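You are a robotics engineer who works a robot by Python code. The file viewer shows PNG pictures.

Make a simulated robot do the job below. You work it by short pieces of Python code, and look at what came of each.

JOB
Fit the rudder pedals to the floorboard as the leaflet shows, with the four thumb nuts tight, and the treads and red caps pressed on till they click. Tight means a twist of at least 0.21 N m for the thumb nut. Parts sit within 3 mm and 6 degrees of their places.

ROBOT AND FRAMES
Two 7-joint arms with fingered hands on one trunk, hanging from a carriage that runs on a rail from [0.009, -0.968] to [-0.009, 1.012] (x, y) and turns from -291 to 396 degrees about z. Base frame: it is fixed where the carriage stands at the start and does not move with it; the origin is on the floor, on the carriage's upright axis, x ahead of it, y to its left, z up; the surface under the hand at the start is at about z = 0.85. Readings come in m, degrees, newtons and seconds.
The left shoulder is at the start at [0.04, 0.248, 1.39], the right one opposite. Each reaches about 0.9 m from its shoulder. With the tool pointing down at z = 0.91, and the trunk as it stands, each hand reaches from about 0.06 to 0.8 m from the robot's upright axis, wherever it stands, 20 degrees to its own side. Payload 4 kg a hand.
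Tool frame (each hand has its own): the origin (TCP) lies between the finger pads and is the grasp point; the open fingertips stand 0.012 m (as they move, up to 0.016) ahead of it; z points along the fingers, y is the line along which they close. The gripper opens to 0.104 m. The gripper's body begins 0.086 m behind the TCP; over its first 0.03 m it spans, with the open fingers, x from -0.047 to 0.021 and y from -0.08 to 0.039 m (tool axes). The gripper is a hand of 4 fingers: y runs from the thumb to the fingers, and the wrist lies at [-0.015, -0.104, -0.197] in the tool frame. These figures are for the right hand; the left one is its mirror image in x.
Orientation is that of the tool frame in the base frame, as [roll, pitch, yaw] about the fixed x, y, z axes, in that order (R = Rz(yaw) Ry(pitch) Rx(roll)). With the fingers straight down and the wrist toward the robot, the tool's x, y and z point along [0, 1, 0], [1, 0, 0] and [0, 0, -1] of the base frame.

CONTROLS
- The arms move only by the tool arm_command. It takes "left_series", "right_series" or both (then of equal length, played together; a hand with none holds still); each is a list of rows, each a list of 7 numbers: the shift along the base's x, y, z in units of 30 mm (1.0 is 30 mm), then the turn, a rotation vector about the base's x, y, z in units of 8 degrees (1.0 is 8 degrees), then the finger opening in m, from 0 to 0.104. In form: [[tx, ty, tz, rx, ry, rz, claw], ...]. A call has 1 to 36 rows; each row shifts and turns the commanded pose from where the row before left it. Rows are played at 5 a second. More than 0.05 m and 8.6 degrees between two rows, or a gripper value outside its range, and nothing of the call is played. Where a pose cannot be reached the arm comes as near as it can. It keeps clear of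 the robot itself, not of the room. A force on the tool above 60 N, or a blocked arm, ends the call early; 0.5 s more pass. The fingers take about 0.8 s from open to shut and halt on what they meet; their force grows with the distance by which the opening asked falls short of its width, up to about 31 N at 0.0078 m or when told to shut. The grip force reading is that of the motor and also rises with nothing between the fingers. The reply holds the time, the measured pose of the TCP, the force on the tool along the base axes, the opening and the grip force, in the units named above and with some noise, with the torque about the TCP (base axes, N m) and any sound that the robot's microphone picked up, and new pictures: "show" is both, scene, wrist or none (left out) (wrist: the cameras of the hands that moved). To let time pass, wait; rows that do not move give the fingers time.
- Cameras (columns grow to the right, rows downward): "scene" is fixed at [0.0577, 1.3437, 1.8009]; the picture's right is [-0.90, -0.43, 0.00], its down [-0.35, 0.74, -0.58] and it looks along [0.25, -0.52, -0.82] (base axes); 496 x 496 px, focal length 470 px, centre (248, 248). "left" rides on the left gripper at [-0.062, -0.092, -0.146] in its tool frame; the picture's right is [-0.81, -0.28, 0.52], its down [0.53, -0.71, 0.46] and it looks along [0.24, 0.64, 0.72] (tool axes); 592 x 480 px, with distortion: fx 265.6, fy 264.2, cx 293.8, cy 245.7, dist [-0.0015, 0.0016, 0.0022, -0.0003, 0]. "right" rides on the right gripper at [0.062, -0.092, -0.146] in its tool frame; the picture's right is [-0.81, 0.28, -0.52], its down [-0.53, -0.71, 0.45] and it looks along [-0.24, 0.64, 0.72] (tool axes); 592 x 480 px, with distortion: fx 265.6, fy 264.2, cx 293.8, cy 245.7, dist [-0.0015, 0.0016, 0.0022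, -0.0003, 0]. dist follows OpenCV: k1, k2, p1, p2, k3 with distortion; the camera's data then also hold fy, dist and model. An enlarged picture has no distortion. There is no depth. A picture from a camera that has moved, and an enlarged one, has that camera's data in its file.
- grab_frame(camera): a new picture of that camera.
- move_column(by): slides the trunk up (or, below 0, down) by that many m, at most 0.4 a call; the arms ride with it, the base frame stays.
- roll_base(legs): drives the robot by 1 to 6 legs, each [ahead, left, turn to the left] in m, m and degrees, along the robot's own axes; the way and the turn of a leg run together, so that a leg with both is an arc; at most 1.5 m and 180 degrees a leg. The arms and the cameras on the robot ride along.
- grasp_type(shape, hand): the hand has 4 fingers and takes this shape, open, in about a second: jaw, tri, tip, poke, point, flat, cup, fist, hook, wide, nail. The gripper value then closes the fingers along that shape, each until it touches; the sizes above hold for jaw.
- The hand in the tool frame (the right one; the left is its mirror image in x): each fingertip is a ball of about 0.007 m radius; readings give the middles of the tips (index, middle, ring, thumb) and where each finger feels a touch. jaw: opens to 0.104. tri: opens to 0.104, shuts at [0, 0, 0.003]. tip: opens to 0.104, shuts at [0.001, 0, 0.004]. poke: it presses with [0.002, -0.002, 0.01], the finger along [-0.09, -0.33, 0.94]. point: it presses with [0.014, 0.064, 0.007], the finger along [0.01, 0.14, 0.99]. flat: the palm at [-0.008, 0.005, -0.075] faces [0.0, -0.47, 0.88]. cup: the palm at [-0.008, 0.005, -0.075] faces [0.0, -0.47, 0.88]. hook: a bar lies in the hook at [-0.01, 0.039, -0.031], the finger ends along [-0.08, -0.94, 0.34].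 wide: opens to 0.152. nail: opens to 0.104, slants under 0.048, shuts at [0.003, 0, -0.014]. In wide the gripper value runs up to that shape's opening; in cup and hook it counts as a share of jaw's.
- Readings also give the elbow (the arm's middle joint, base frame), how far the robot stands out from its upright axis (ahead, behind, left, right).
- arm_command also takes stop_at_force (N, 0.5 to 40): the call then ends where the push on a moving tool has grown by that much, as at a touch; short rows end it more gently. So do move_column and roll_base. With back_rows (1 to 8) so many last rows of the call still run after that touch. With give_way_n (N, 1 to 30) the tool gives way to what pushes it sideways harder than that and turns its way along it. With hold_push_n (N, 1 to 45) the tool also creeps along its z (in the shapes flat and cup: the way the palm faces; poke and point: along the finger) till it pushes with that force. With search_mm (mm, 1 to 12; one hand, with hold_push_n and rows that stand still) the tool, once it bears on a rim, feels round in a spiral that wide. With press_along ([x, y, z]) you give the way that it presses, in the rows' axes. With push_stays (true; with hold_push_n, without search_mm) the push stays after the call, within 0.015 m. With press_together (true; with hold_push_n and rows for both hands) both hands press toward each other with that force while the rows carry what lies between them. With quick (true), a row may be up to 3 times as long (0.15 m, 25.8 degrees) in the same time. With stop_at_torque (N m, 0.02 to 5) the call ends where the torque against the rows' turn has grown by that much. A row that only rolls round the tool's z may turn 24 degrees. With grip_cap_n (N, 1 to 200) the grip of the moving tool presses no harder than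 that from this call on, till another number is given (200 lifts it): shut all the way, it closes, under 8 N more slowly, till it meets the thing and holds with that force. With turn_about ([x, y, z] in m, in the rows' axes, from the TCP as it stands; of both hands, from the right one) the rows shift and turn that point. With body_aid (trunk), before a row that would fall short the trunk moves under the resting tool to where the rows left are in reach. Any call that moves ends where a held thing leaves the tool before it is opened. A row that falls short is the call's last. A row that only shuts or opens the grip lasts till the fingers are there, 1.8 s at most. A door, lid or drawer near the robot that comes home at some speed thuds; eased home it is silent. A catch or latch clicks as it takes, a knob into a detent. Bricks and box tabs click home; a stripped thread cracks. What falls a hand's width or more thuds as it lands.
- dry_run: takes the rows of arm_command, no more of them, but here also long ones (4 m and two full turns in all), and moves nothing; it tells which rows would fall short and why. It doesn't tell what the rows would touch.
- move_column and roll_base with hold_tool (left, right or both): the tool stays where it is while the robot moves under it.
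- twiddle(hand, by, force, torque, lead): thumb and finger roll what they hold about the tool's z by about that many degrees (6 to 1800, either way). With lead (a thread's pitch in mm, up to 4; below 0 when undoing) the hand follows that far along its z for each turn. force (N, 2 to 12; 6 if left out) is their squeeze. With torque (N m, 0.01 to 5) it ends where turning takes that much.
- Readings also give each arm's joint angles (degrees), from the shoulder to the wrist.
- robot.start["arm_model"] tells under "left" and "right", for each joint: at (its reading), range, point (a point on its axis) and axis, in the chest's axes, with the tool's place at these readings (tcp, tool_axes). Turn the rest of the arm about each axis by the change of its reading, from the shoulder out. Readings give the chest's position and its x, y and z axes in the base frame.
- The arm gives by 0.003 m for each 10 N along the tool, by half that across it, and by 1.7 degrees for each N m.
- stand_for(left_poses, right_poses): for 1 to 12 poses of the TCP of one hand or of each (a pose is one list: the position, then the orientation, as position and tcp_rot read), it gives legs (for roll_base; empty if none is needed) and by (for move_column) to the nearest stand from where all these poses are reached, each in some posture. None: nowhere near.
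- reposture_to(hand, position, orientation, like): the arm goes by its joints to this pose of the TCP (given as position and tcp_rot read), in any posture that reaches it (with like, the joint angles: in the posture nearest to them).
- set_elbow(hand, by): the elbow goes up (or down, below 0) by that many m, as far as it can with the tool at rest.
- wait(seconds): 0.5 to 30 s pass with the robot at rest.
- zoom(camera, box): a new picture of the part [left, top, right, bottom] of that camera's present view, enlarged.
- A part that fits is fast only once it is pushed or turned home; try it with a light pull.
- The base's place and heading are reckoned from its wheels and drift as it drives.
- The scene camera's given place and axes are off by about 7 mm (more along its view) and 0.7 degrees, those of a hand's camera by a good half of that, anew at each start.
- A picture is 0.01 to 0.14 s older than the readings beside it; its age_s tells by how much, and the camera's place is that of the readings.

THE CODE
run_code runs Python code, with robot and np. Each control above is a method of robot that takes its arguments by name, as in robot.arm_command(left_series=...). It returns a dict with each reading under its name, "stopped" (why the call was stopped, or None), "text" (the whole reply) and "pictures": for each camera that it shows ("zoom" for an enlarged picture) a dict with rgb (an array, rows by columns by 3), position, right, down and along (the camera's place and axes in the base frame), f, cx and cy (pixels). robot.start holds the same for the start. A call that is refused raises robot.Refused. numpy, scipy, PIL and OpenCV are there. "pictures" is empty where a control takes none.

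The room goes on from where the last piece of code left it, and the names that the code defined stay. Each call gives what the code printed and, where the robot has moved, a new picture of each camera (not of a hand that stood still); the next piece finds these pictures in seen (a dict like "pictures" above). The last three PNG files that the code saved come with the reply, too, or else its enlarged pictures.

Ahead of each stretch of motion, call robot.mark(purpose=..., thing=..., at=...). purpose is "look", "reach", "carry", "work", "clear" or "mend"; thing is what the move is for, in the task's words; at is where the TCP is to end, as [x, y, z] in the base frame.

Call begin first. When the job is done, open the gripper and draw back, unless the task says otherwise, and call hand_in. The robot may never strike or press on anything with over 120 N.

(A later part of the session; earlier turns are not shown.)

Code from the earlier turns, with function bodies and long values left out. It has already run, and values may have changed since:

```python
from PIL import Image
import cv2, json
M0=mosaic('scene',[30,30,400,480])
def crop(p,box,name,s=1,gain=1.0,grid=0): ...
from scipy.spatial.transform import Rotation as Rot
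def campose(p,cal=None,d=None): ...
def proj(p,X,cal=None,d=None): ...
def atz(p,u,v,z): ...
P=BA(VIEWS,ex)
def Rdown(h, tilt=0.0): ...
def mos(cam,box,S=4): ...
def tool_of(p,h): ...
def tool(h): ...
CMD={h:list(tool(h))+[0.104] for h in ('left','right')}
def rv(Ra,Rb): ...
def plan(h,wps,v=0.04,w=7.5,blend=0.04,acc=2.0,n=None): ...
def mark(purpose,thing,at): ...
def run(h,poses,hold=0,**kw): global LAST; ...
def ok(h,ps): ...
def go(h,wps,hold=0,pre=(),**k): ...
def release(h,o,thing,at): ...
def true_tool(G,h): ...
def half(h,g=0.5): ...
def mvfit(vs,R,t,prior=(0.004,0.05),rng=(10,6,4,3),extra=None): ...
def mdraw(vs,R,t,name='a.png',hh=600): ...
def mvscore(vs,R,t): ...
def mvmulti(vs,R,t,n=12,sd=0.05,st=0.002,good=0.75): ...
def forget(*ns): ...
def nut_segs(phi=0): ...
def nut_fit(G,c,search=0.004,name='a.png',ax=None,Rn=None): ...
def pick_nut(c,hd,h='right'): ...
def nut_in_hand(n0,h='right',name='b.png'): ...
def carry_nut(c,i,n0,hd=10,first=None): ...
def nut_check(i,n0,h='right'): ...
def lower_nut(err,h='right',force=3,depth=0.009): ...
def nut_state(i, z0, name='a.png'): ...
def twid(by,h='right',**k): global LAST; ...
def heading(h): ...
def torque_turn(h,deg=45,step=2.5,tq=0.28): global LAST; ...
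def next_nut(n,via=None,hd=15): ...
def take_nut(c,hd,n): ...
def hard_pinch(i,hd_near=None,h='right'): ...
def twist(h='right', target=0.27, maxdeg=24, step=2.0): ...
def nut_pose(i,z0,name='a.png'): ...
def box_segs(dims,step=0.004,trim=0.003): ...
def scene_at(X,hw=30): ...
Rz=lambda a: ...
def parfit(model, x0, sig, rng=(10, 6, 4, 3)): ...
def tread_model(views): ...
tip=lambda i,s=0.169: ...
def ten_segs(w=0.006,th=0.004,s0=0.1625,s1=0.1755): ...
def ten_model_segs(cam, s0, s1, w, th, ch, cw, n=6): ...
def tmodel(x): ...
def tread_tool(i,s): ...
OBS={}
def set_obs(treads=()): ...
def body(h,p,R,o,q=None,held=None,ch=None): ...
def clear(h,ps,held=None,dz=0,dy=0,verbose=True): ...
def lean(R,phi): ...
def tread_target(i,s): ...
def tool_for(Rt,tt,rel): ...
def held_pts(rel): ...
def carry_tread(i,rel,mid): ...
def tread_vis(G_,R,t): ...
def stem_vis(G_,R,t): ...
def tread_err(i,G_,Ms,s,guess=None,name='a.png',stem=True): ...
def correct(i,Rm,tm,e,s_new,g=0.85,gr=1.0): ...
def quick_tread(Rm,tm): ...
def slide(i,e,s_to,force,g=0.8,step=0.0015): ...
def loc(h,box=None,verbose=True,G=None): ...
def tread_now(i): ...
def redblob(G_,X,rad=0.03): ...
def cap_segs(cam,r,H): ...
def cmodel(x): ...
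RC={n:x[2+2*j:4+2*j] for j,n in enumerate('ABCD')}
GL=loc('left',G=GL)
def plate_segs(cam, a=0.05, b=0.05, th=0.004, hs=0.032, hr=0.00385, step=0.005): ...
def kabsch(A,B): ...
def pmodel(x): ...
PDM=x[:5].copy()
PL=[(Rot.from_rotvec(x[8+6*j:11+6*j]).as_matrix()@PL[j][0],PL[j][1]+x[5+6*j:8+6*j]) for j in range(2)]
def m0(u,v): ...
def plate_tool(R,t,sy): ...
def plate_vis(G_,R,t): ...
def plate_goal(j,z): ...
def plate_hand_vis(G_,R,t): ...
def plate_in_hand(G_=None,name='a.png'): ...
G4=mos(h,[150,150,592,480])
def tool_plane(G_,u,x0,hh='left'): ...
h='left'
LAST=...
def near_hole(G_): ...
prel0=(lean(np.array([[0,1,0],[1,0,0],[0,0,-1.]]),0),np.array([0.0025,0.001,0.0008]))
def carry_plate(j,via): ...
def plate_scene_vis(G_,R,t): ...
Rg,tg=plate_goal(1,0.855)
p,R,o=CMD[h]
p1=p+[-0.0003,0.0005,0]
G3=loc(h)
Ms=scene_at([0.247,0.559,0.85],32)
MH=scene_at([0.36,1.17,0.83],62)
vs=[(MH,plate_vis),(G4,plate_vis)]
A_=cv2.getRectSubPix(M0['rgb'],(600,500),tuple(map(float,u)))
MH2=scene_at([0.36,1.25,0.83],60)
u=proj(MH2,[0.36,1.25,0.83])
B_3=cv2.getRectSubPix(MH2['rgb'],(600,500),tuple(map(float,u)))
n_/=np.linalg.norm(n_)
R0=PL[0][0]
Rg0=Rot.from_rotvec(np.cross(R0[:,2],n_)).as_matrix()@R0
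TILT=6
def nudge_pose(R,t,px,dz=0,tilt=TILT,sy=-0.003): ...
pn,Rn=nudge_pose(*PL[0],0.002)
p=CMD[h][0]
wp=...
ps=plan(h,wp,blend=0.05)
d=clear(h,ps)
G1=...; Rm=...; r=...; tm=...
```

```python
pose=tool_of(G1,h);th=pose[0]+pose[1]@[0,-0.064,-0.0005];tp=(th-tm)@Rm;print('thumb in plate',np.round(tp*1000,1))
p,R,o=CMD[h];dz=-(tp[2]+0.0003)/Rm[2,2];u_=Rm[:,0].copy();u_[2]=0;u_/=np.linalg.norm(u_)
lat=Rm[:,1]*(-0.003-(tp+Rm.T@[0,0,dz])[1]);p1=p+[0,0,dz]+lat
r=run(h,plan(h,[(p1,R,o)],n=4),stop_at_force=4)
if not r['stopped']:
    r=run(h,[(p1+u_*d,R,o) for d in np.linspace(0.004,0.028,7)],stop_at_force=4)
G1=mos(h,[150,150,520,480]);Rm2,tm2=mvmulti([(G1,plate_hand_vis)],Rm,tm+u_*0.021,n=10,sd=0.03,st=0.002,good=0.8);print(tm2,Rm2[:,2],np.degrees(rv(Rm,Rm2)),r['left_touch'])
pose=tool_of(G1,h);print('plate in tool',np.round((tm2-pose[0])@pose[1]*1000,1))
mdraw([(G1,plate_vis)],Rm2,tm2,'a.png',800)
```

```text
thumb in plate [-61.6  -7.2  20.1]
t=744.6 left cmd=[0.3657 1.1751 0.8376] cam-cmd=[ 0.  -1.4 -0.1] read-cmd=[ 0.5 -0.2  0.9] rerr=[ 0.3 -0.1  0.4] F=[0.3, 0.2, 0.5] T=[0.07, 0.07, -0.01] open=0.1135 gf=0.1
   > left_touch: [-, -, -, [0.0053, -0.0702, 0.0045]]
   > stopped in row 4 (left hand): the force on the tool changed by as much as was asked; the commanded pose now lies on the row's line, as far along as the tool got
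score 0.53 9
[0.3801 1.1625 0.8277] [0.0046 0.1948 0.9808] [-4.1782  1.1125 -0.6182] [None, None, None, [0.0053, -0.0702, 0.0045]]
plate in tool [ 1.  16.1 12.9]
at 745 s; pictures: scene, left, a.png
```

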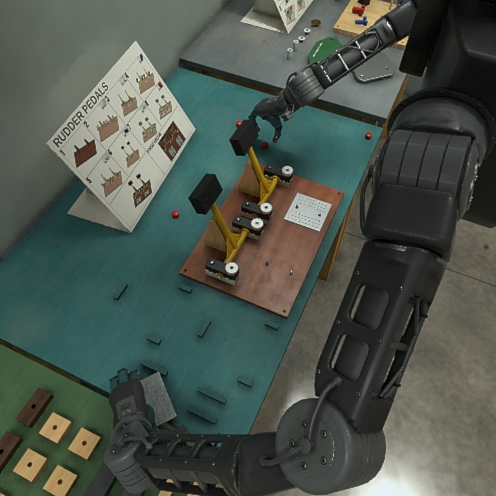

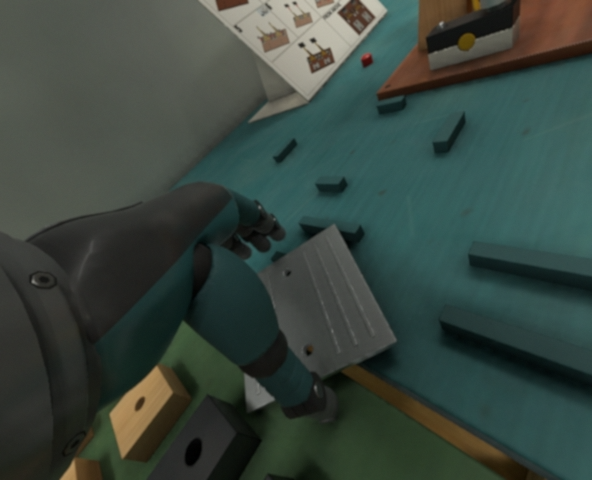

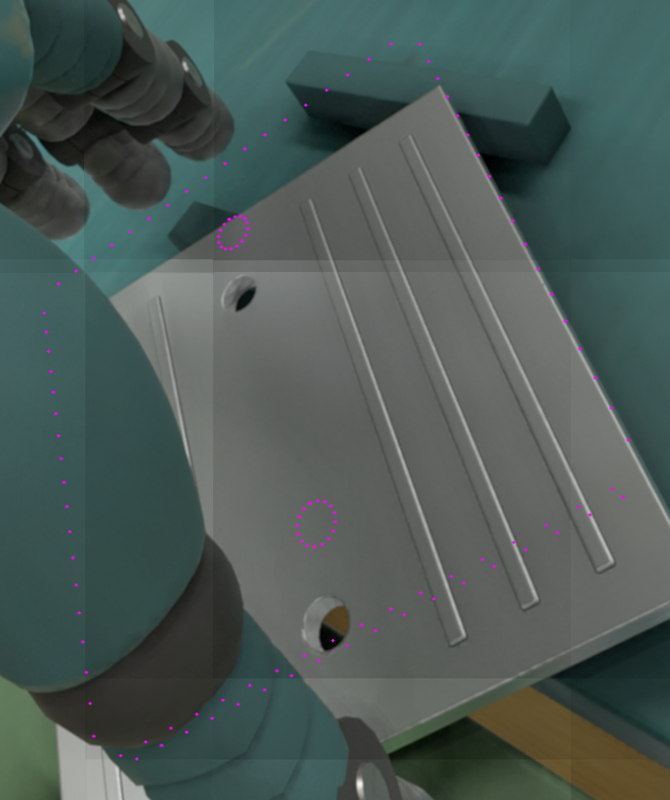

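```python
p1=CMD[h][0]+[0,0,0.001];R=CMD[h][1]
r=run(h,[(p1+u_*d,R,o) for d in np.linspace(0.003,0.028,7)],stop_at_force=4)
G1=mos(h,[150,150,520,480]);Rm2,tm2=mvmulti([(G1,plate_hand_vis)],Rm,tm+u_*0.023,n=12,sd=0.03,st=0.002,good=0.8);print(tm2,Rm2[:,2],np.degrees(rv(Rm,Rm2)),r['left_touch'])
pose=tool_of(G1,h);print('plate in tool',np.round((tm2-pose[0])@pose[1]*1000,1))
mdraw([(G1,plate_vis)],Rm2,tm2,'a.png',800)
```

```text
t=746.5 left cmd=[0.3878 1.1579 0.8386] cam-cmd=[-1.3 -0.5 -0.8] read-cmd=[-0.5  0.1 -0.1] rerr=[ 0.2 -0.1  0.3] F=[-0.8, 0.6, -0.1] T=[0.03, -0.02, 0.01] open=0.1138 gf=0.2
   > left_touch: [-, -, -, [0.0018, -0.0639, 0.0033]]
score 0.93 0
[0.3817 1.1632 0.8333] [-0.0111  0.1578  0.9874] [-2.0465  0.5201  1.5807] [None, None, None, [0.0018, -0.0639, 0.0033]]
plate in tool [ 2.  -8.1  2.9]
at 746 s; pictures: scene, left, a.png
```

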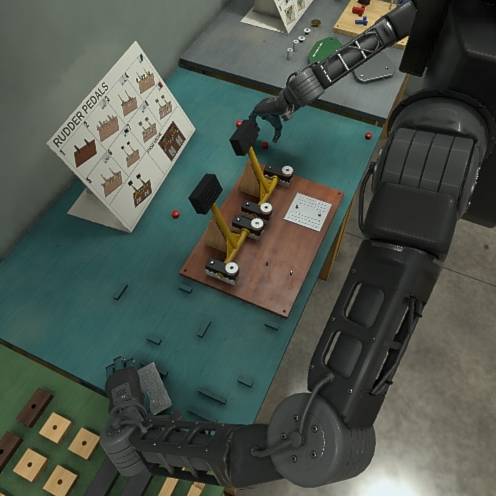

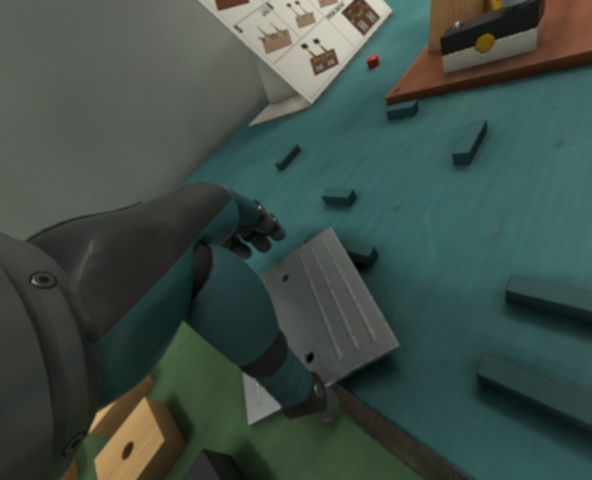

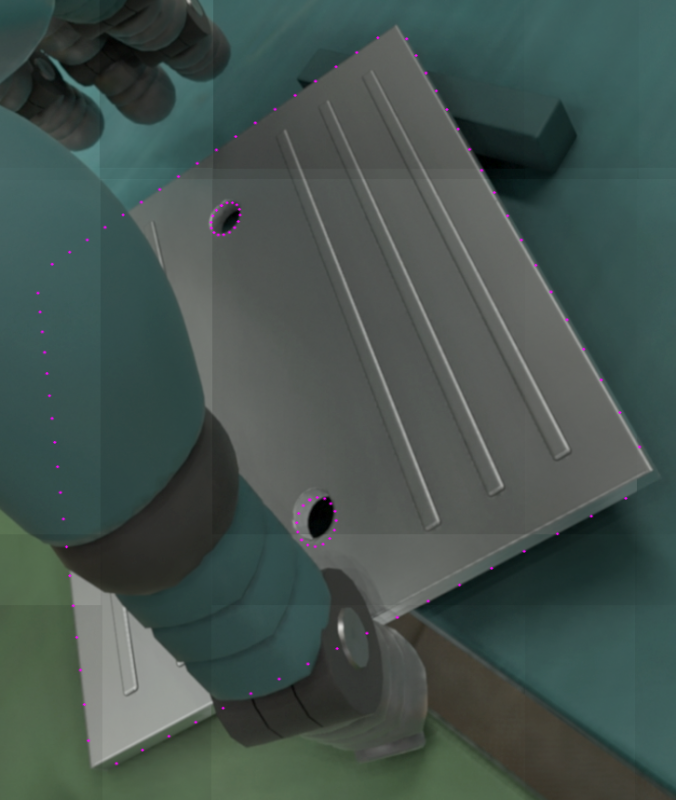

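```python
def plate_hand_vis(G_,R,t,thr=0.05):
    cam=(campose(G_)[1]-t)@R;sg=plate_segs(np.array([-0.3,cam[1],0.1]),*PDM)
    out=[]
    for s in sg:
        m=(s[:,1]<-0.018)|((s[:,0]<-0.012)&(s[:,1]>0.012)&(np.abs(s).max(1)>0.045))|((s[:,0]>0.02)&(s[:,1]<0.008))|((np.abs(s[:,0]+0.032)<0.004)&(s[:,1]<0.001))
        for part in np.split(np.arange(len(s)),np.where(np.diff(m.astype(int))!=0)[0]+1):
            if m[part[0]] and len(part)>2: out.append(s[part])
    return out
MH=scene_at([0.38,1.16,0.83],45)
def side_vis(G_,R,t): return [s[s[:,1]<-0.015] for s in plate_vis(G_,R,t) if (s[:,1]<-0.015).sum()>2]
vs=[(G1,plate_hand_vis),(MH,side_vis)]
Rm2,tm2=mvmulti(vs,Rz(1.5)@Rm,np.array([0.383,1.162,0.8325]),n=14,sd=0.015,st=0.0012,good=0.95);print(tm2,Rm2[:,2])
print('plate in tool',np.round((tm2-pose[0])@pose[1]*1000,1));th=pose[0]+pose[1]@LAST['left_fingertips'][3];print('thumb',th,np.round((th-tm2)@Rm2*1000,1))
mdraw(vs,Rm2,tm2,'a.png',800)
```

```text
score 0.88 13
[0.3828 1.1625 0.8328] [0.0003 0.1486 0.9889]
plate in tool [ 2.3 -6.9  3.6]
thumb [0.3362 1.1957 0.8273] [-57.5  -0.8  -0.6]
at 746 s; pictures: a.png
```

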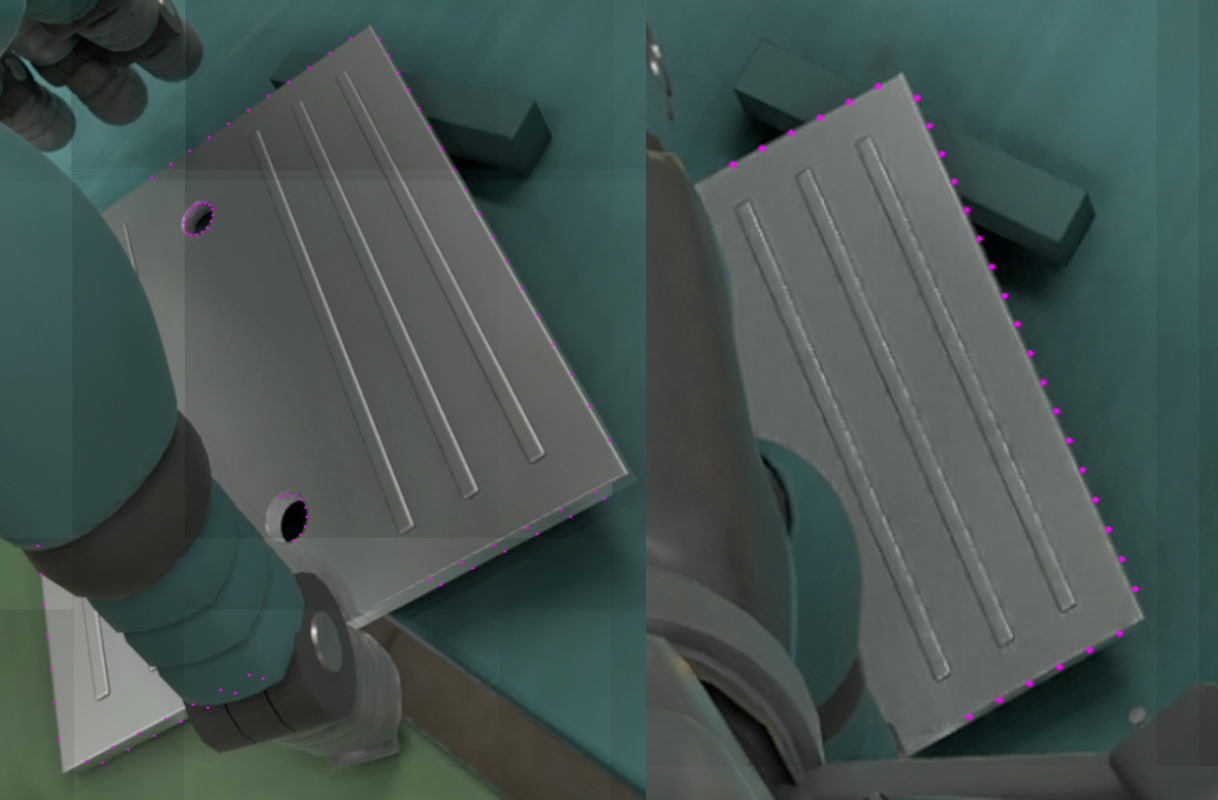

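```python
tf=tm2+Rm2[:,0]*0.0065;pt,Rt=plate_tool(Rm2,tf,-0.002);pt=pt-Rm2[:,2]*0.0002
p,R,o=CMD[h];dp=pt-pose[0];dR=Rt@pose[1].T;print(np.round(dp*1000,1),np.round(np.degrees(Rot.from_matrix(dR).as_rotvec()),1))
p1,R1=p+dp,dR@R
r=run(h,plan(h,[(p1,R1,o)],n=3))
if np.linalg.norm(r['left_force'])<4:
    r=run(h,[(p1,R1,0.104),(p1,R1,0.09),(p1,R1,0.09),(p1,R1,0.09)],grip_cap_n=6);print(r[h+'_fingertips'])
prel=(np.array([[0,1,0],[1,0,0],[0,0,-1.]]),np.array([0.002,0.0005,0.0005]))
G2=mos(h,[150,150,520,480]);prel=plate_in_hand(G2)
ps,d=carry_plate(2,lambda p,Rl,Rh,ph:[(p+[-0.003,-0.012,0.014],None,None),(p+[-0.03,-0.06,0.028],Rl,None),([0.228,0.93,0.861],Rh,None)]);print(ok(h,ps))
```

```text
[ 0.4 -0.2 -3.9] [2.3 5.2 1. ]
t=747.5 left cmd=[0.3881 1.1577 0.8347] cam-cmd=[-1.2  0.4 -0.5] read-cmd=[-1.4  0.   0.3] rerr=[ 0.  -0.1  0.3] F=[0.5, -0.3, -1.4] T=[-0.01, 0.01, 0.02] open=0.1138 gf=0.0
t=749.0 left cmd=[0.3881 1.1577 0.8347] cam-cmd=[ 0.2 -0.4  0.1] read-cmd=[0.3 2.1 0.4] rerr=[ 0.1 -0.   0.3] F=[1.6, -0.2, 4.2] T=[0.03, 0.12, 0.01] open=0.0946 gf=5.7
   > left_mean force: [-0.36, 0.18, 1.12]
   > left_touch: [[-0.006, 0.0465, 0.0011], [0.0108, 0.047, 0.0044], [0.0287, 0.0467, 0.0005], [-0.0006, -0.0527, 0.0013]]
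[[-0.006, 0.0538, 0.0041], [0.0116, 0.0529, 0.0037], [0.0275, 0.053, -0.0003], [0.0006, -0.0576, 0.0018]]
mvfit inl [0.9]
plate in tool [ 1.6 -2.4  1.7] [-0.19  0.   -0.42]
19 rows; joint margin 17 [('finger', 'nuts', 17, 14), ('finger', 'stem2', 42, 18), ('knuck', 'nuts', 52, 15), ('finger', 'post2', 74, 18), ('knuck', 'stem2', 76, 18), ('palm', 'nuts', 86, 18)] [-13.  36. -59. 120. -29. -69.  73.]
True
at 749 s; pictures: scene, left, a.png
```

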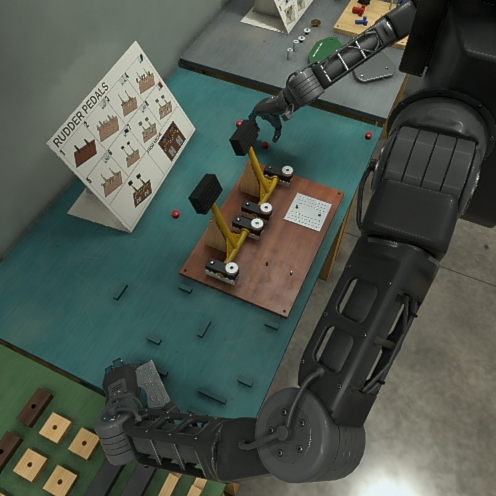

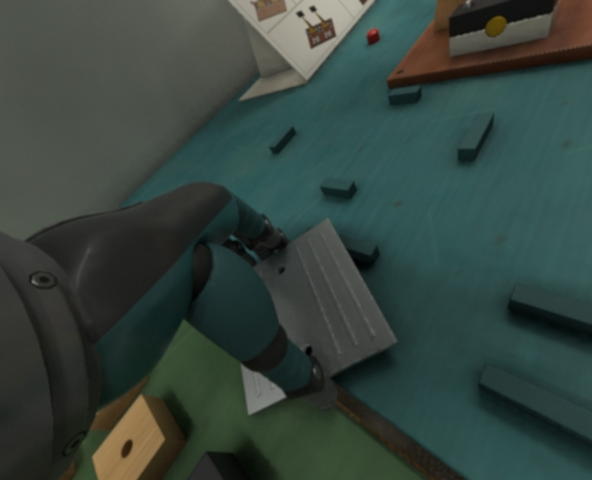

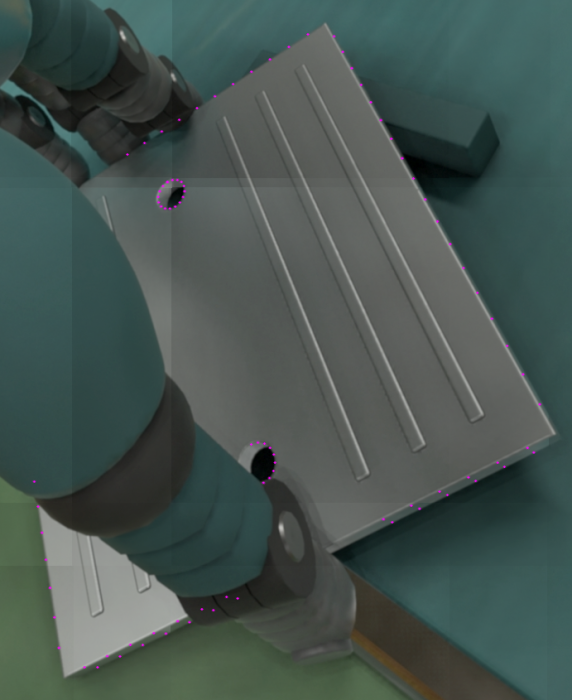

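```python
p,R,o=CMD[h];pose=tool_of(G2,h);Rpl=pose[1]@prel[0];yaw=np.degrees(np.arctan2(Rpl[1,0],Rpl[0,0]));print(yaw)
prel=(Rot.from_rotvec(np.radians([-0.5,0.3,-0.4])).as_matrix()@prel0[0],np.array([0.0018,-0.001,0.0017]))
pb,Rb=tool_for(Rz(yaw),np.array([0.395,1.124,0.835]),prel);Rl=Rot.from_rotvec(rv(R,Rb)*0.4).as_matrix()@R
mark('mend','heel plate',list(pb))
ps=plan(h,[(p+[0.003,-0.008,0.007],Rl,None),(pb+[0,0.003,0.005],Rb,None),(pb,Rb,None)],n=6,blend=0.01)
r=run(h,ps)
if not r['stopped']:
    G2=mos(h,[150,150,520,480]);rl=plate_in_hand(G2);print(r['left_touch'])
    MH=scene_at([0.39,1.13,0.83],50);crop(MH,[0,0,2000,2000],'b.png',1.3,1.3)
```

```text
-35.80270221729402
t=750.7 left cmd=[0.3948 1.122  0.8367] cam-cmd=[0.  1.8 1.3] read-cmd=[0.3 0.7 2.4] rerr=[0.3 0.1 0.4] F=[-1.4, 0.2, 2.4] T=[0.08, 0.07, 0.0] open=0.0974 gf=6.3
   > left_touch: [[-0.0064, 0.0474, 0.0019], [0.0112, 0.0476, 0.0051], [0.028, 0.0473, 0.0007], [-0.0002, -0.0528, 0.0033]]
mvfit inl [0.92]
plate in tool [ 1.7 -2.6  2.6] [-0.69 -0.08 -0.27]
[[-0.0064, 0.0474, 0.0019], [0.0112, 0.0476, 0.0051], [0.028, 0.0473, 0.0007], [-0.0002, -0.0528, 0.0033]]
at 751 s; pictures: scene, left, a.png, b.png
```

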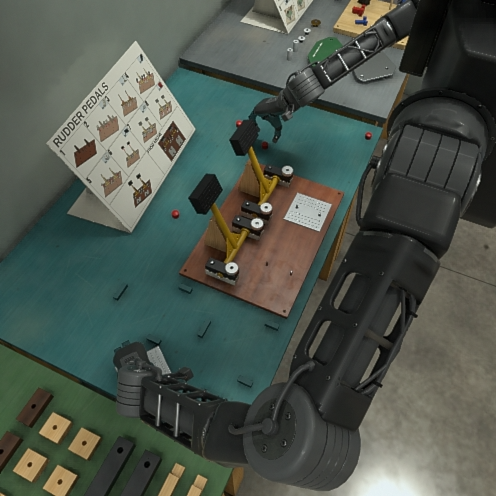

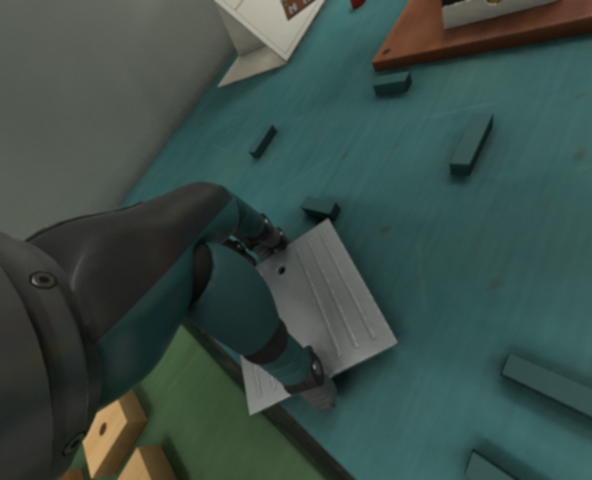

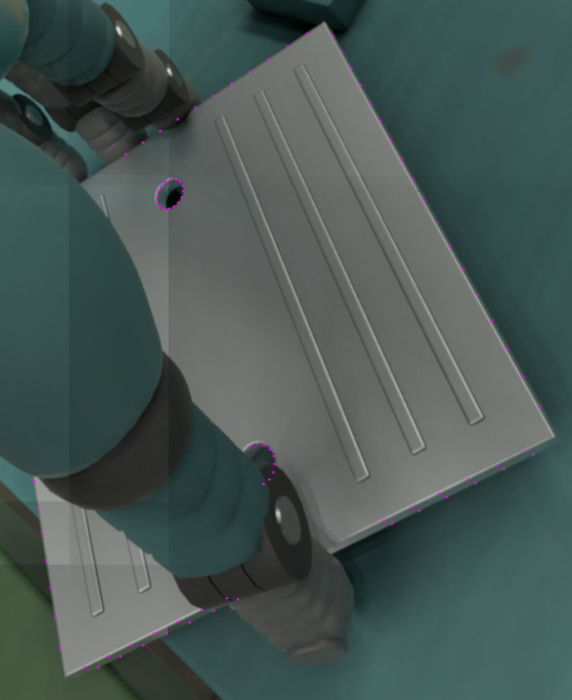

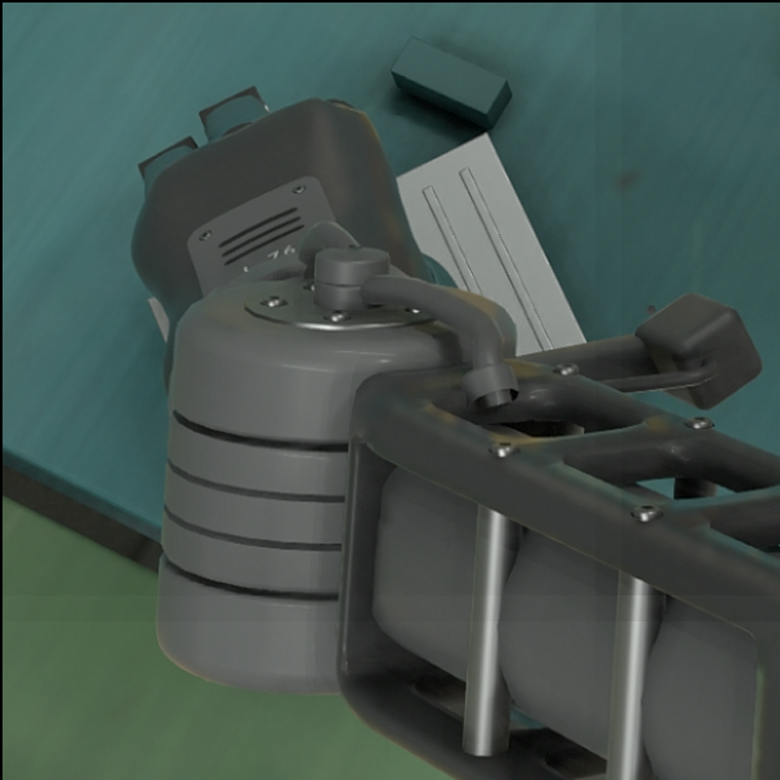

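```python
pose=tool_of(G2,h);p,R,o=CMD[h];p1=pose[0]+pose[1]@(rl[1]-[0.002,0.0008,-0.002]);p1[:2]=p1[:2]*0.6+0.4*(p1[:2]-(pose[0]-p)[:2]);print(p1)
r=run(h,[(p,R,0.11),((p+p1)/2,R,0.11),(p1,R,0.11),(p1,R,0.11)])
r=run(h,[(p1,R,0.102),(p1,R,0.09),(p1,R,0.09)],grip_cap_n=6);print(r[h+'_fingertips'])
prel=(prel[0],np.array([0.002,0.0005,-0.0015]))
G2=mos(h,[150,150,520,480]);prel=plate_in_hand(G2)
```

```text
[0.3918 1.1249 0.8334]
t=753.4 left cmd=[0.3918 1.1249 0.8334] cam-cmd=[-0.8 -1.1 -1.2] read-cmd=[-0.3  1.1 -0.4] rerr=[0.2 0.1 0.4] F=[0.2, -0.2, -0.1] T=[0.0, -0.05, 0.02] open=0.1129 gf=0.0
t=754.7 left cmd=[0.3918 1.1249 0.8334] cam-cmd=[-0.7 -0.7 -0.7] read-cmd=[-0.1  1.4 -0.1] rerr=[0.2 0.1 0.3] F=[0.5, -0.2, 1.7] T=[0.03, 0.05, 0.0] open=0.094 gf=5.9
   > left_mean force: [0.16, 0.24, 0.33]
   > left_touch: [[-0.0074, 0.0484, -0.0038], -, [0.0274, 0.0476, 0.0006], [-0.0011, -0.0519, -0.0028]]
[[-0.0058, 0.0546, 0.004], [0.0108, 0.0538, 0.0039], [0.0285, 0.0545, 0.0], [-0.0008, -0.0584, 0.0021]]
mvfit inl [0.95]
plate in tool [ 2.2 -1.6 -2.4] [-1.16  0.2  -0.56]
at 755 s; pictures: scene, left, a.png
```

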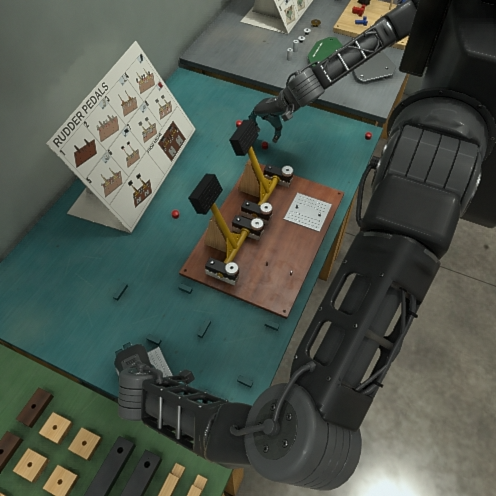

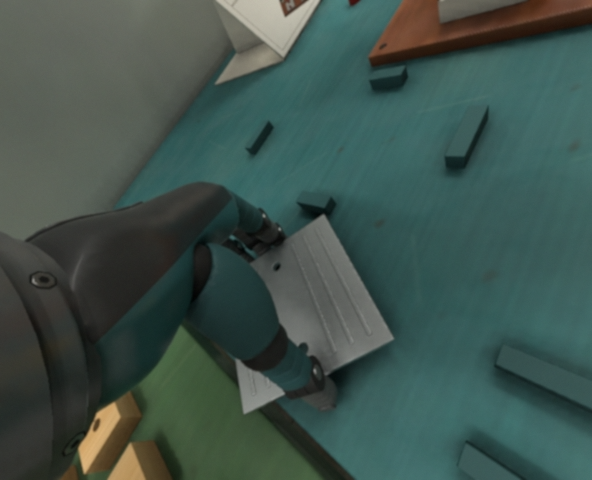

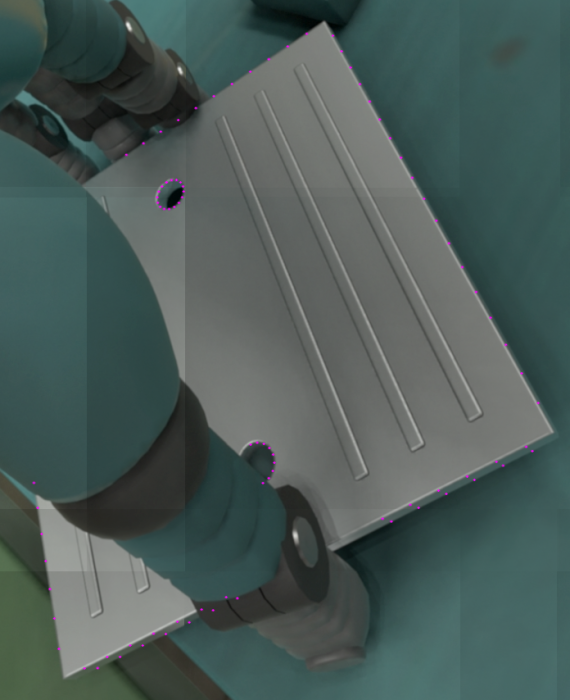

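```python
prel=(prel[0],prel[1]+[0,0.0005,0.0012]);half(h,0.4)
mark('carry','heel plate',list(tool_for(*plate_goal(2,0.842),prel)[0]))
ps,d=carry_plate(2,lambda p,Rl,Rh,ph:[(p+[0,-0.004,0.02],None,None),(p+[-0.045,-0.06,0.028],Rl,None),([0.228,0.92,0.86],Rh,None)])
if d>0.008 and ok(h,ps):
    r=run(h,ps,hold=1);print(r['left_fingertips'],r['left_joint angles'])
def plate_err(j,guess=None):
    G_=loc(h);Ms=scene_at(plate_goal(j,0.85)[1],32);pose=true_tool(G_,h);vs=[(G_,plate_hand_vis),(Ms,plate_scene_vis)]
    g=guess or (pose[1]@prel[0],pose[0]+pose[1]@prel[1])
    Rm,tm=mvmulti(vs,*g,n=8,sd=0.012,st=0.001,good=0.92);Rg,tg=plate_goal(j,0.855)
    print('err',np.round((tm-tg)*1000,1),np.round(np.degrees(rv(Rg,Rm)),2),'in tool',np.round((tm-pose[0])@pose[1]*1000,1))
    for k,q in ((1,'q%d'%(2*j-1)),(-1,'q%d'%(2*j))): print(q,np.round((tm+Rm@[k*0.032,0,-0.004]-P[q])*1000,1))
    mdraw(vs,Rm,tm,'a.png',700);return Rm,tm
Rm,tm=plate_err(2)
```

```text
18 rows; joint margin 17 [('finger', 'nuts', 17, 13), ('finger', 'stem2', 42, 17), ('knuck', 'nuts', 51, 14), ('knuck', 'stem2', 75, 17), ('finger', 'post2', 75, 17), ('palm', 'nuts', 84, 17)] [-12.  36. -59. 120. -27. -69.  73.]
t=760.6 left cmd=[0.2461 0.7567 0.8538] cam-cmd=[-1.2 -1.6 -0.9] read-cmd=[ 0.5 -0.8 -0.8] rerr=[-0.  -0.1 -0. ] F=[0.9, -0.5, -1.3] T=[-0.02, 0.02, 0.02] open=0.0924 gf=5.9
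   > left_touch: [[-0.0066, 0.0491, -0.0028], [0.0109, 0.0484, 0.0], [0.0281, 0.0471, 0.0008], [-0.0007, -0.0524, -0.0016]]
[[-0.006, 0.0544, 0.0042], [0.0111, 0.0534, 0.0035], [0.0285, 0.0545, 0.0], [-0.0007, -0.0582, 0.0015]] [23.4, 42.4, -95.9, 120.1, -16.9, -78.9, 97.6]
locate [ 0.2  0.8  0.2  2.  -0.7 -4.4] {'P3': (0.5, 0.73), 'c3': (0.3, 0.0), 'T2': (0.5, 0.0), 'T3': (0.6, 0.0)}
score 0.88 7
err [-0.9 -1.  -0.2] [-1.38 -1.01 -0.18] in tool [ 2.1 -1.4 -1.4]
q3 [-0.8 -1.2  6.6]
q4 [-0.8 -1.   5.7]
at 761 s; pictures: scene, left, a.png
```

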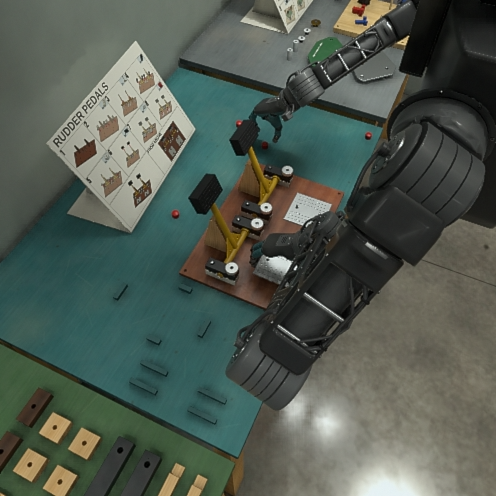

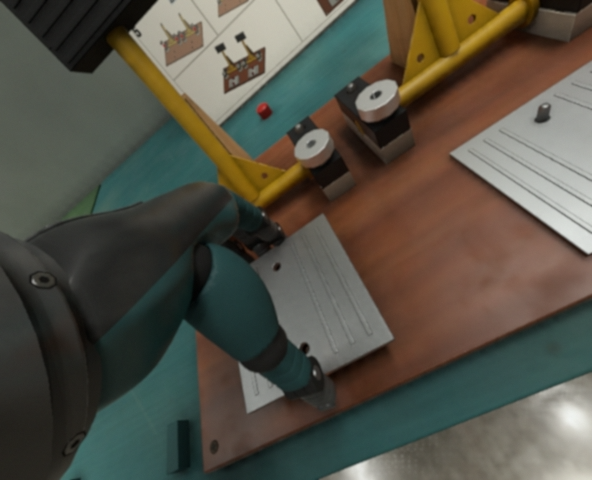

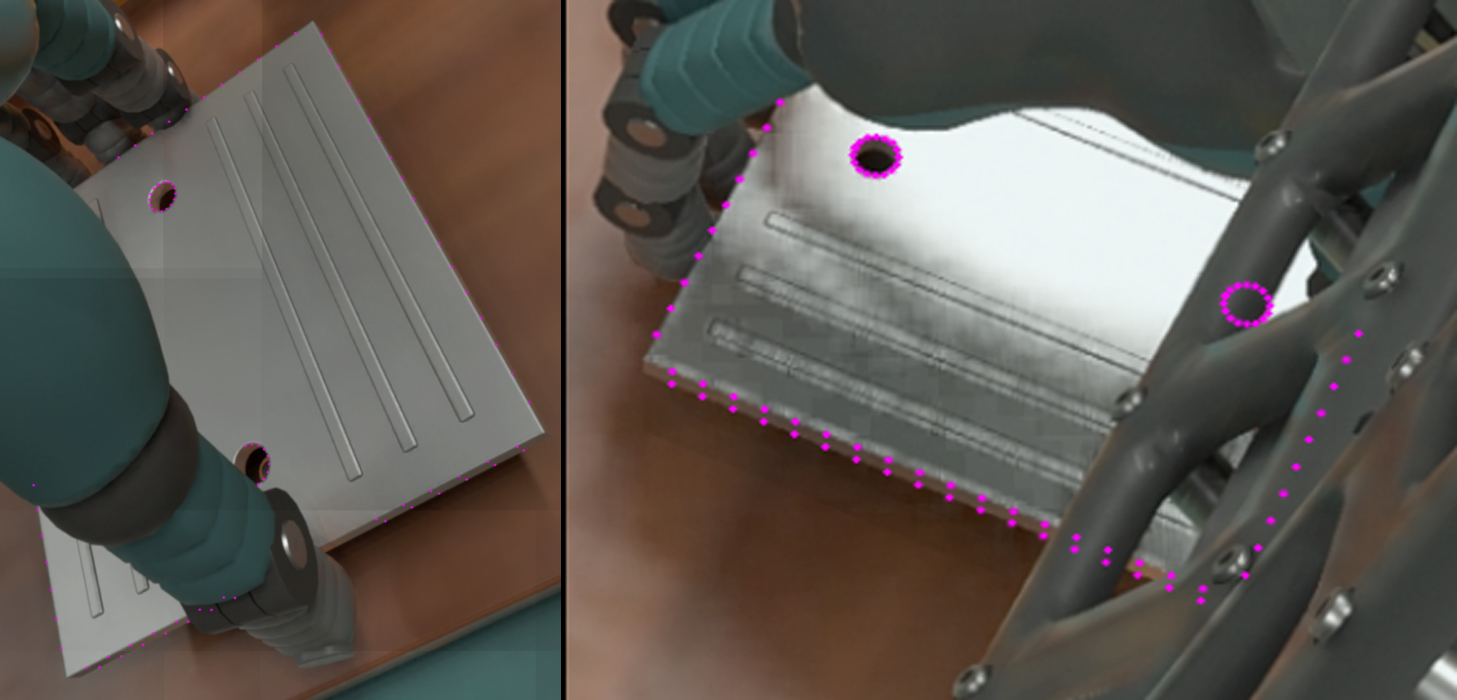

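```python
p,R,o=CMD[h];R1=Rot.from_rotvec(np.radians([1.0,0.7,0.15])).as_matrix()@R;p1=p+[0.0007,0.001,0]
r=run(h,[(p1-[0,0,d],R1,o) for d in (0.0015,0.0035,0.0055,0.0075,0.0095)],stop_at_force=3)
Rm,tm=plate_err(2)
```

```text
t=762.1 left cmd=[0.2468 0.7577 0.8443] cam-cmd=[ 0.2 -0.7  1.8] read-cmd=[0.8 1.  2.2] rerr=[ 0.3 -0.1  0.1] F=[-0.4, 0.1, 0.3] T=[0.01, -0.06, 0.04] open=0.0918 gf=6.2
   > left_touch: [[-0.0056, 0.0485, -0.0029], [0.0088, 0.0521, 0.007], [0.0263, 0.0479, 0.001], [0.0, -0.0524, -0.0005]]
locate [-0.5  0.4 -1.   1.6  0.2 -2.5] {'P3': (0.5, 0.71), 'c3': (0.2, 0.0), 'T2': (0.4, 0.0), 'T3': (0.4, 0.0)}
score 0.85 7
err [ 0.1  0.6 -8.2] [-1.33 -0.24  0.27] in tool [ 2.  -1.6 -1.5]
q3 [ 0.1  0.6 -1.8]
q4 [ 0.1  0.3 -1.8]
at 762 s; pictures: scene, left, a.png
```

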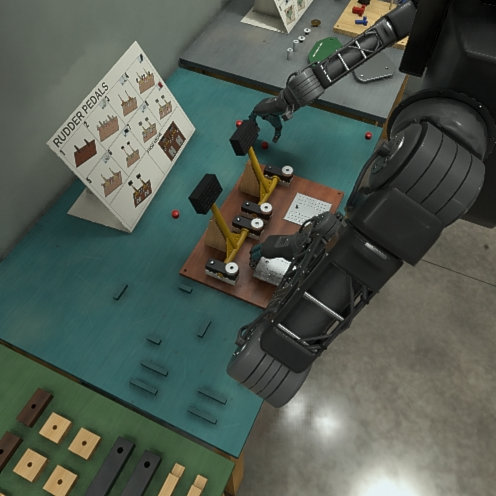

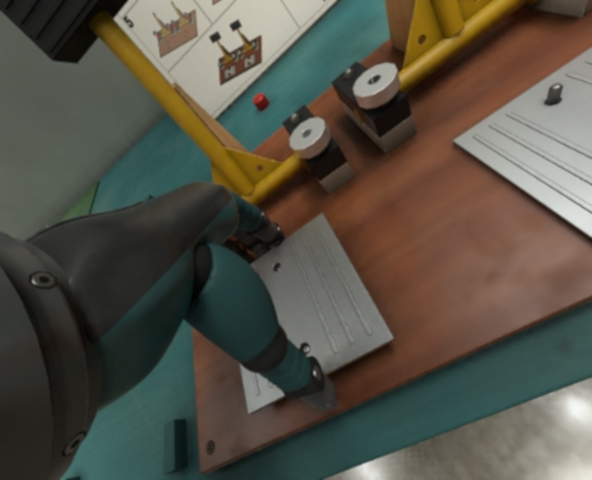

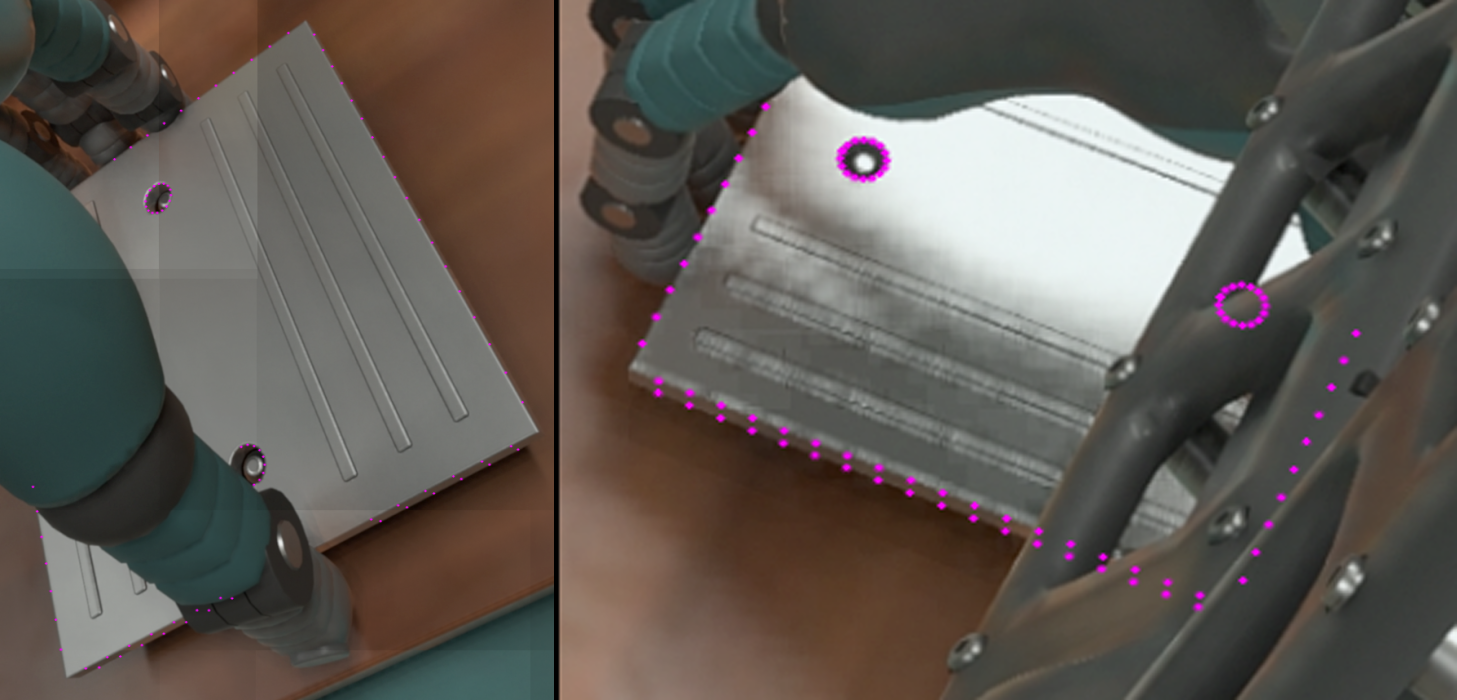

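```python
p,R,o=CMD[h];mark('clear','heel plate',[p[0]-0.01,p[1],0.885])
r=run(h,[(p,R,0.097),(p,R,0.103),(p,R,0.112)])
Rm,tm=plate_err(2,guess=plate_goal(2,0.835))
```

```text
t=764.2 left cmd=[0.2468 0.7577 0.8443] cam-cmd=[-0.8 -1.5  0.3] read-cmd=[-0.1  0.1  0.2] rerr=[0.3 0.  0.1] F=[0.2, 0.1, 0.0] T=[-0.02, -0.02, 0.0] open=0.1128 gf=0.0
   > left_mean force: [-0.46, -0.14, 1.42]
locate [ 0.3  1.4 -0.4  0.9 -0.4 -2.4] {'P3': (0.3, 0.71), 'c3': (0.3, 0.0), 'T2': (0.6, 0.0), 'T3': (1.1, 0.0)}
score 0.79 7
err [ -0.5   0.1 -20.3] [-0.03 -0.23  0.96] in tool [ 1.3 -1.7  9.6]
q3 [ -0.5   0.6 -13.9]
q4 [ -0.5  -0.5 -13.9]
at 764 s; pictures: scene, left, a.png
```

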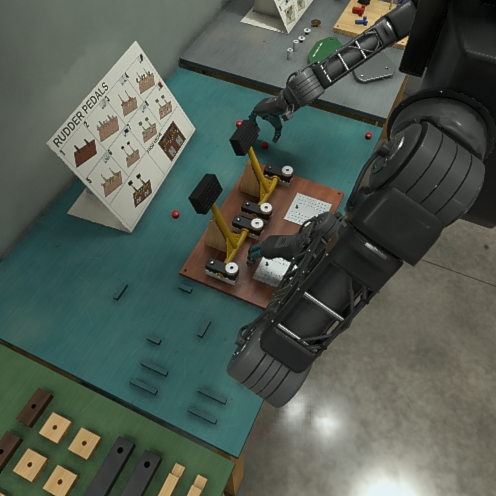

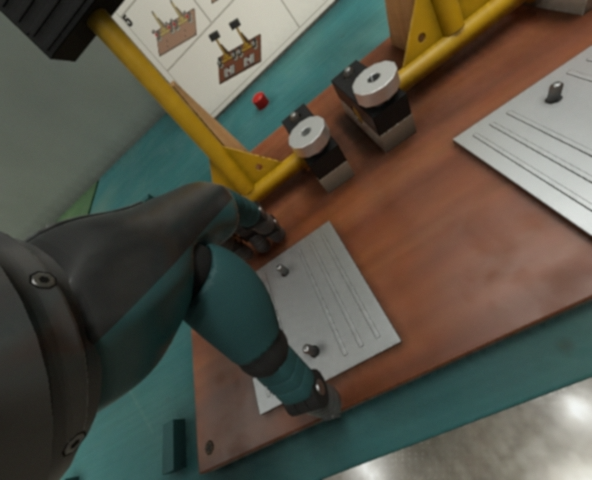

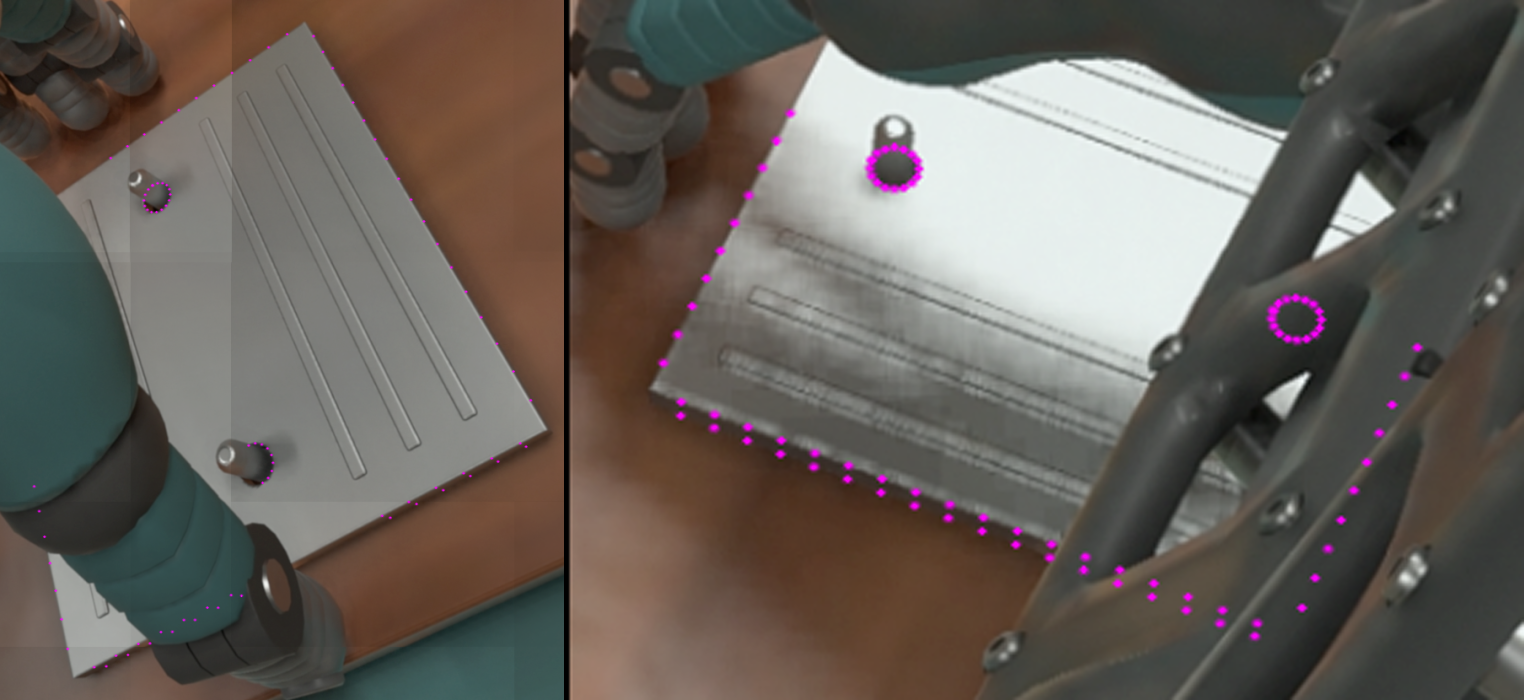

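```python
print('leaflet foot',atz(GL,752/0.6,227/0.6,0.819),atz(GL,868/0.6,2/0.6,0.819))
h='left';pD=np.r_[RC['D'],0.833];p,R,o=CMD[h]
wpD=[([p[0],p[1],0.885],None,None),([0.255,0.88,0.92],Rdown(-10),0.09),([0.42,0.96,0.94],Rdown(-45),0.07),([0.565,0.86,0.93],Rdown(-85),None),(pD+[0.003,0.01,0.075],Rdown(-90),None),(pD+[0,0,0.035],None,None)]
ps=plan(h,wpD,blend=0.07);d=clear(h,ps);print(ok(h,ps+[(pD+[0,0,0.015],Rdown(-90),0.05),(pD,Rdown(-90),0.05)]))
clear(h,[(pD,Rdown(-90),0.04)])
```

```text
leaflet foot [0.6481 0.808  0.819 ] [0.6911 0.5238 0.819 ]
21 rows; joint margin 9 [('finger', 'nuts', 14, 3), ('cam', 'tread2', 26, 20), ('finger', 'stem2', 34, 0), ('forearm', 'tread2', 48, 20), ('knuck', 'nuts', 54, 0), ('cam', 'stem2', 63, 20)] [ 46.  13. -60.  46.  85. -59. -77.]
True
1 rows; joint margin 30 [('forearm', 'tread2', 27, 0), ('cam', 'tread2', 37, 0), ('cam', 'stem2', 62, 0), ('wrist', 'tread2', 67, 0), ('forearm', 'stem2', 76, 0), ('brk', 'tread2', 79, 0)] [ 46.   7. -58.  34.  86. -58. -86.]
at 764 s; pictures: scene
```

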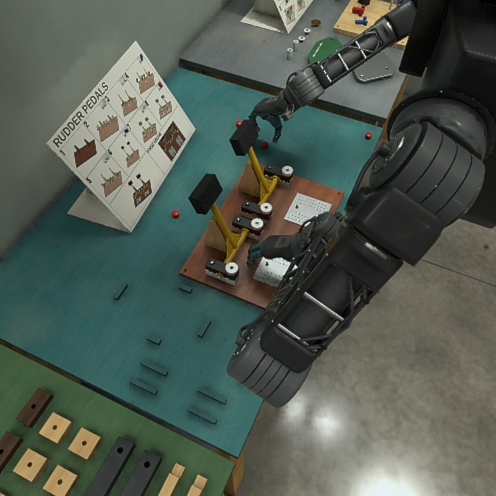

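```python
def clear_now(h,dz=0):
    ch=np.array(LAST['chest position']);q=LAST[h+'_joint angles'];p,R=tool(h);out={}
    for c_,r_,n in body(h,p,R,0.05,q,None,ch):
        for on,(X,ro) in OBS.items():
            d=np.linalg.norm(X-c_-[0,0,dz],axis=1).min()-r_-ro;out[(n,on)]=min(d,out.get((n,on),9))
    w=sorted(out.items(),key=lambda a:a[1])[:4];print('now',dz,[(k,round(v*1000)) for k,v in w],q,LAST[h+'_elbow']);return w[0][1]
half(h,0.7);mark('reach','red cap',list(pD))
r=go(h,wpD[:-2]+[(pD+[0,0,0.07],Rdown(-90),None)],blend=0.07)
r=robot.grasp_type(shape='tri',hand=h);LAST=r;CMD[h][2]=r[h+'_opening']
clear_now(h);clear_now(h,-0.07)
```

```text
t=768.7 left cmd=[0.5631 0.7147 0.903 ] cam-cmd=[ 0.6 -0.5 -2. ] read-cmd=[ 0.7 -0.5 -0.7] rerr=[ 0.   0.2 -0.1] F=[-0.9, -0.8, -0.7] T=[-0.03, 0.01, -0.02] open=0.0719 gf=0.0
now 0 [(('cam', 'tread2'), 31), (('brk', 'tread2'), 69), (('cam', 'stem2'), 76), (('fl', 'tread2'), 81)] [63.6, 19.5, -95.4, 54.2, 117.1, -47.0, -75.0] [0.316, 0.9923, 1.2575]
now -0.07 [(('cam', 'tread2'), 38), (('forearm', 'tread2'), 45), (('cam', 'stem2'), 62), (('wrist', 'tread2'), 68)] [63.6, 19.5, -95.4, 54.2, 117.1, -47.0, -75.0] [0.316, 0.9923, 1.2575]
at 770 s; pictures: scene, left
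```

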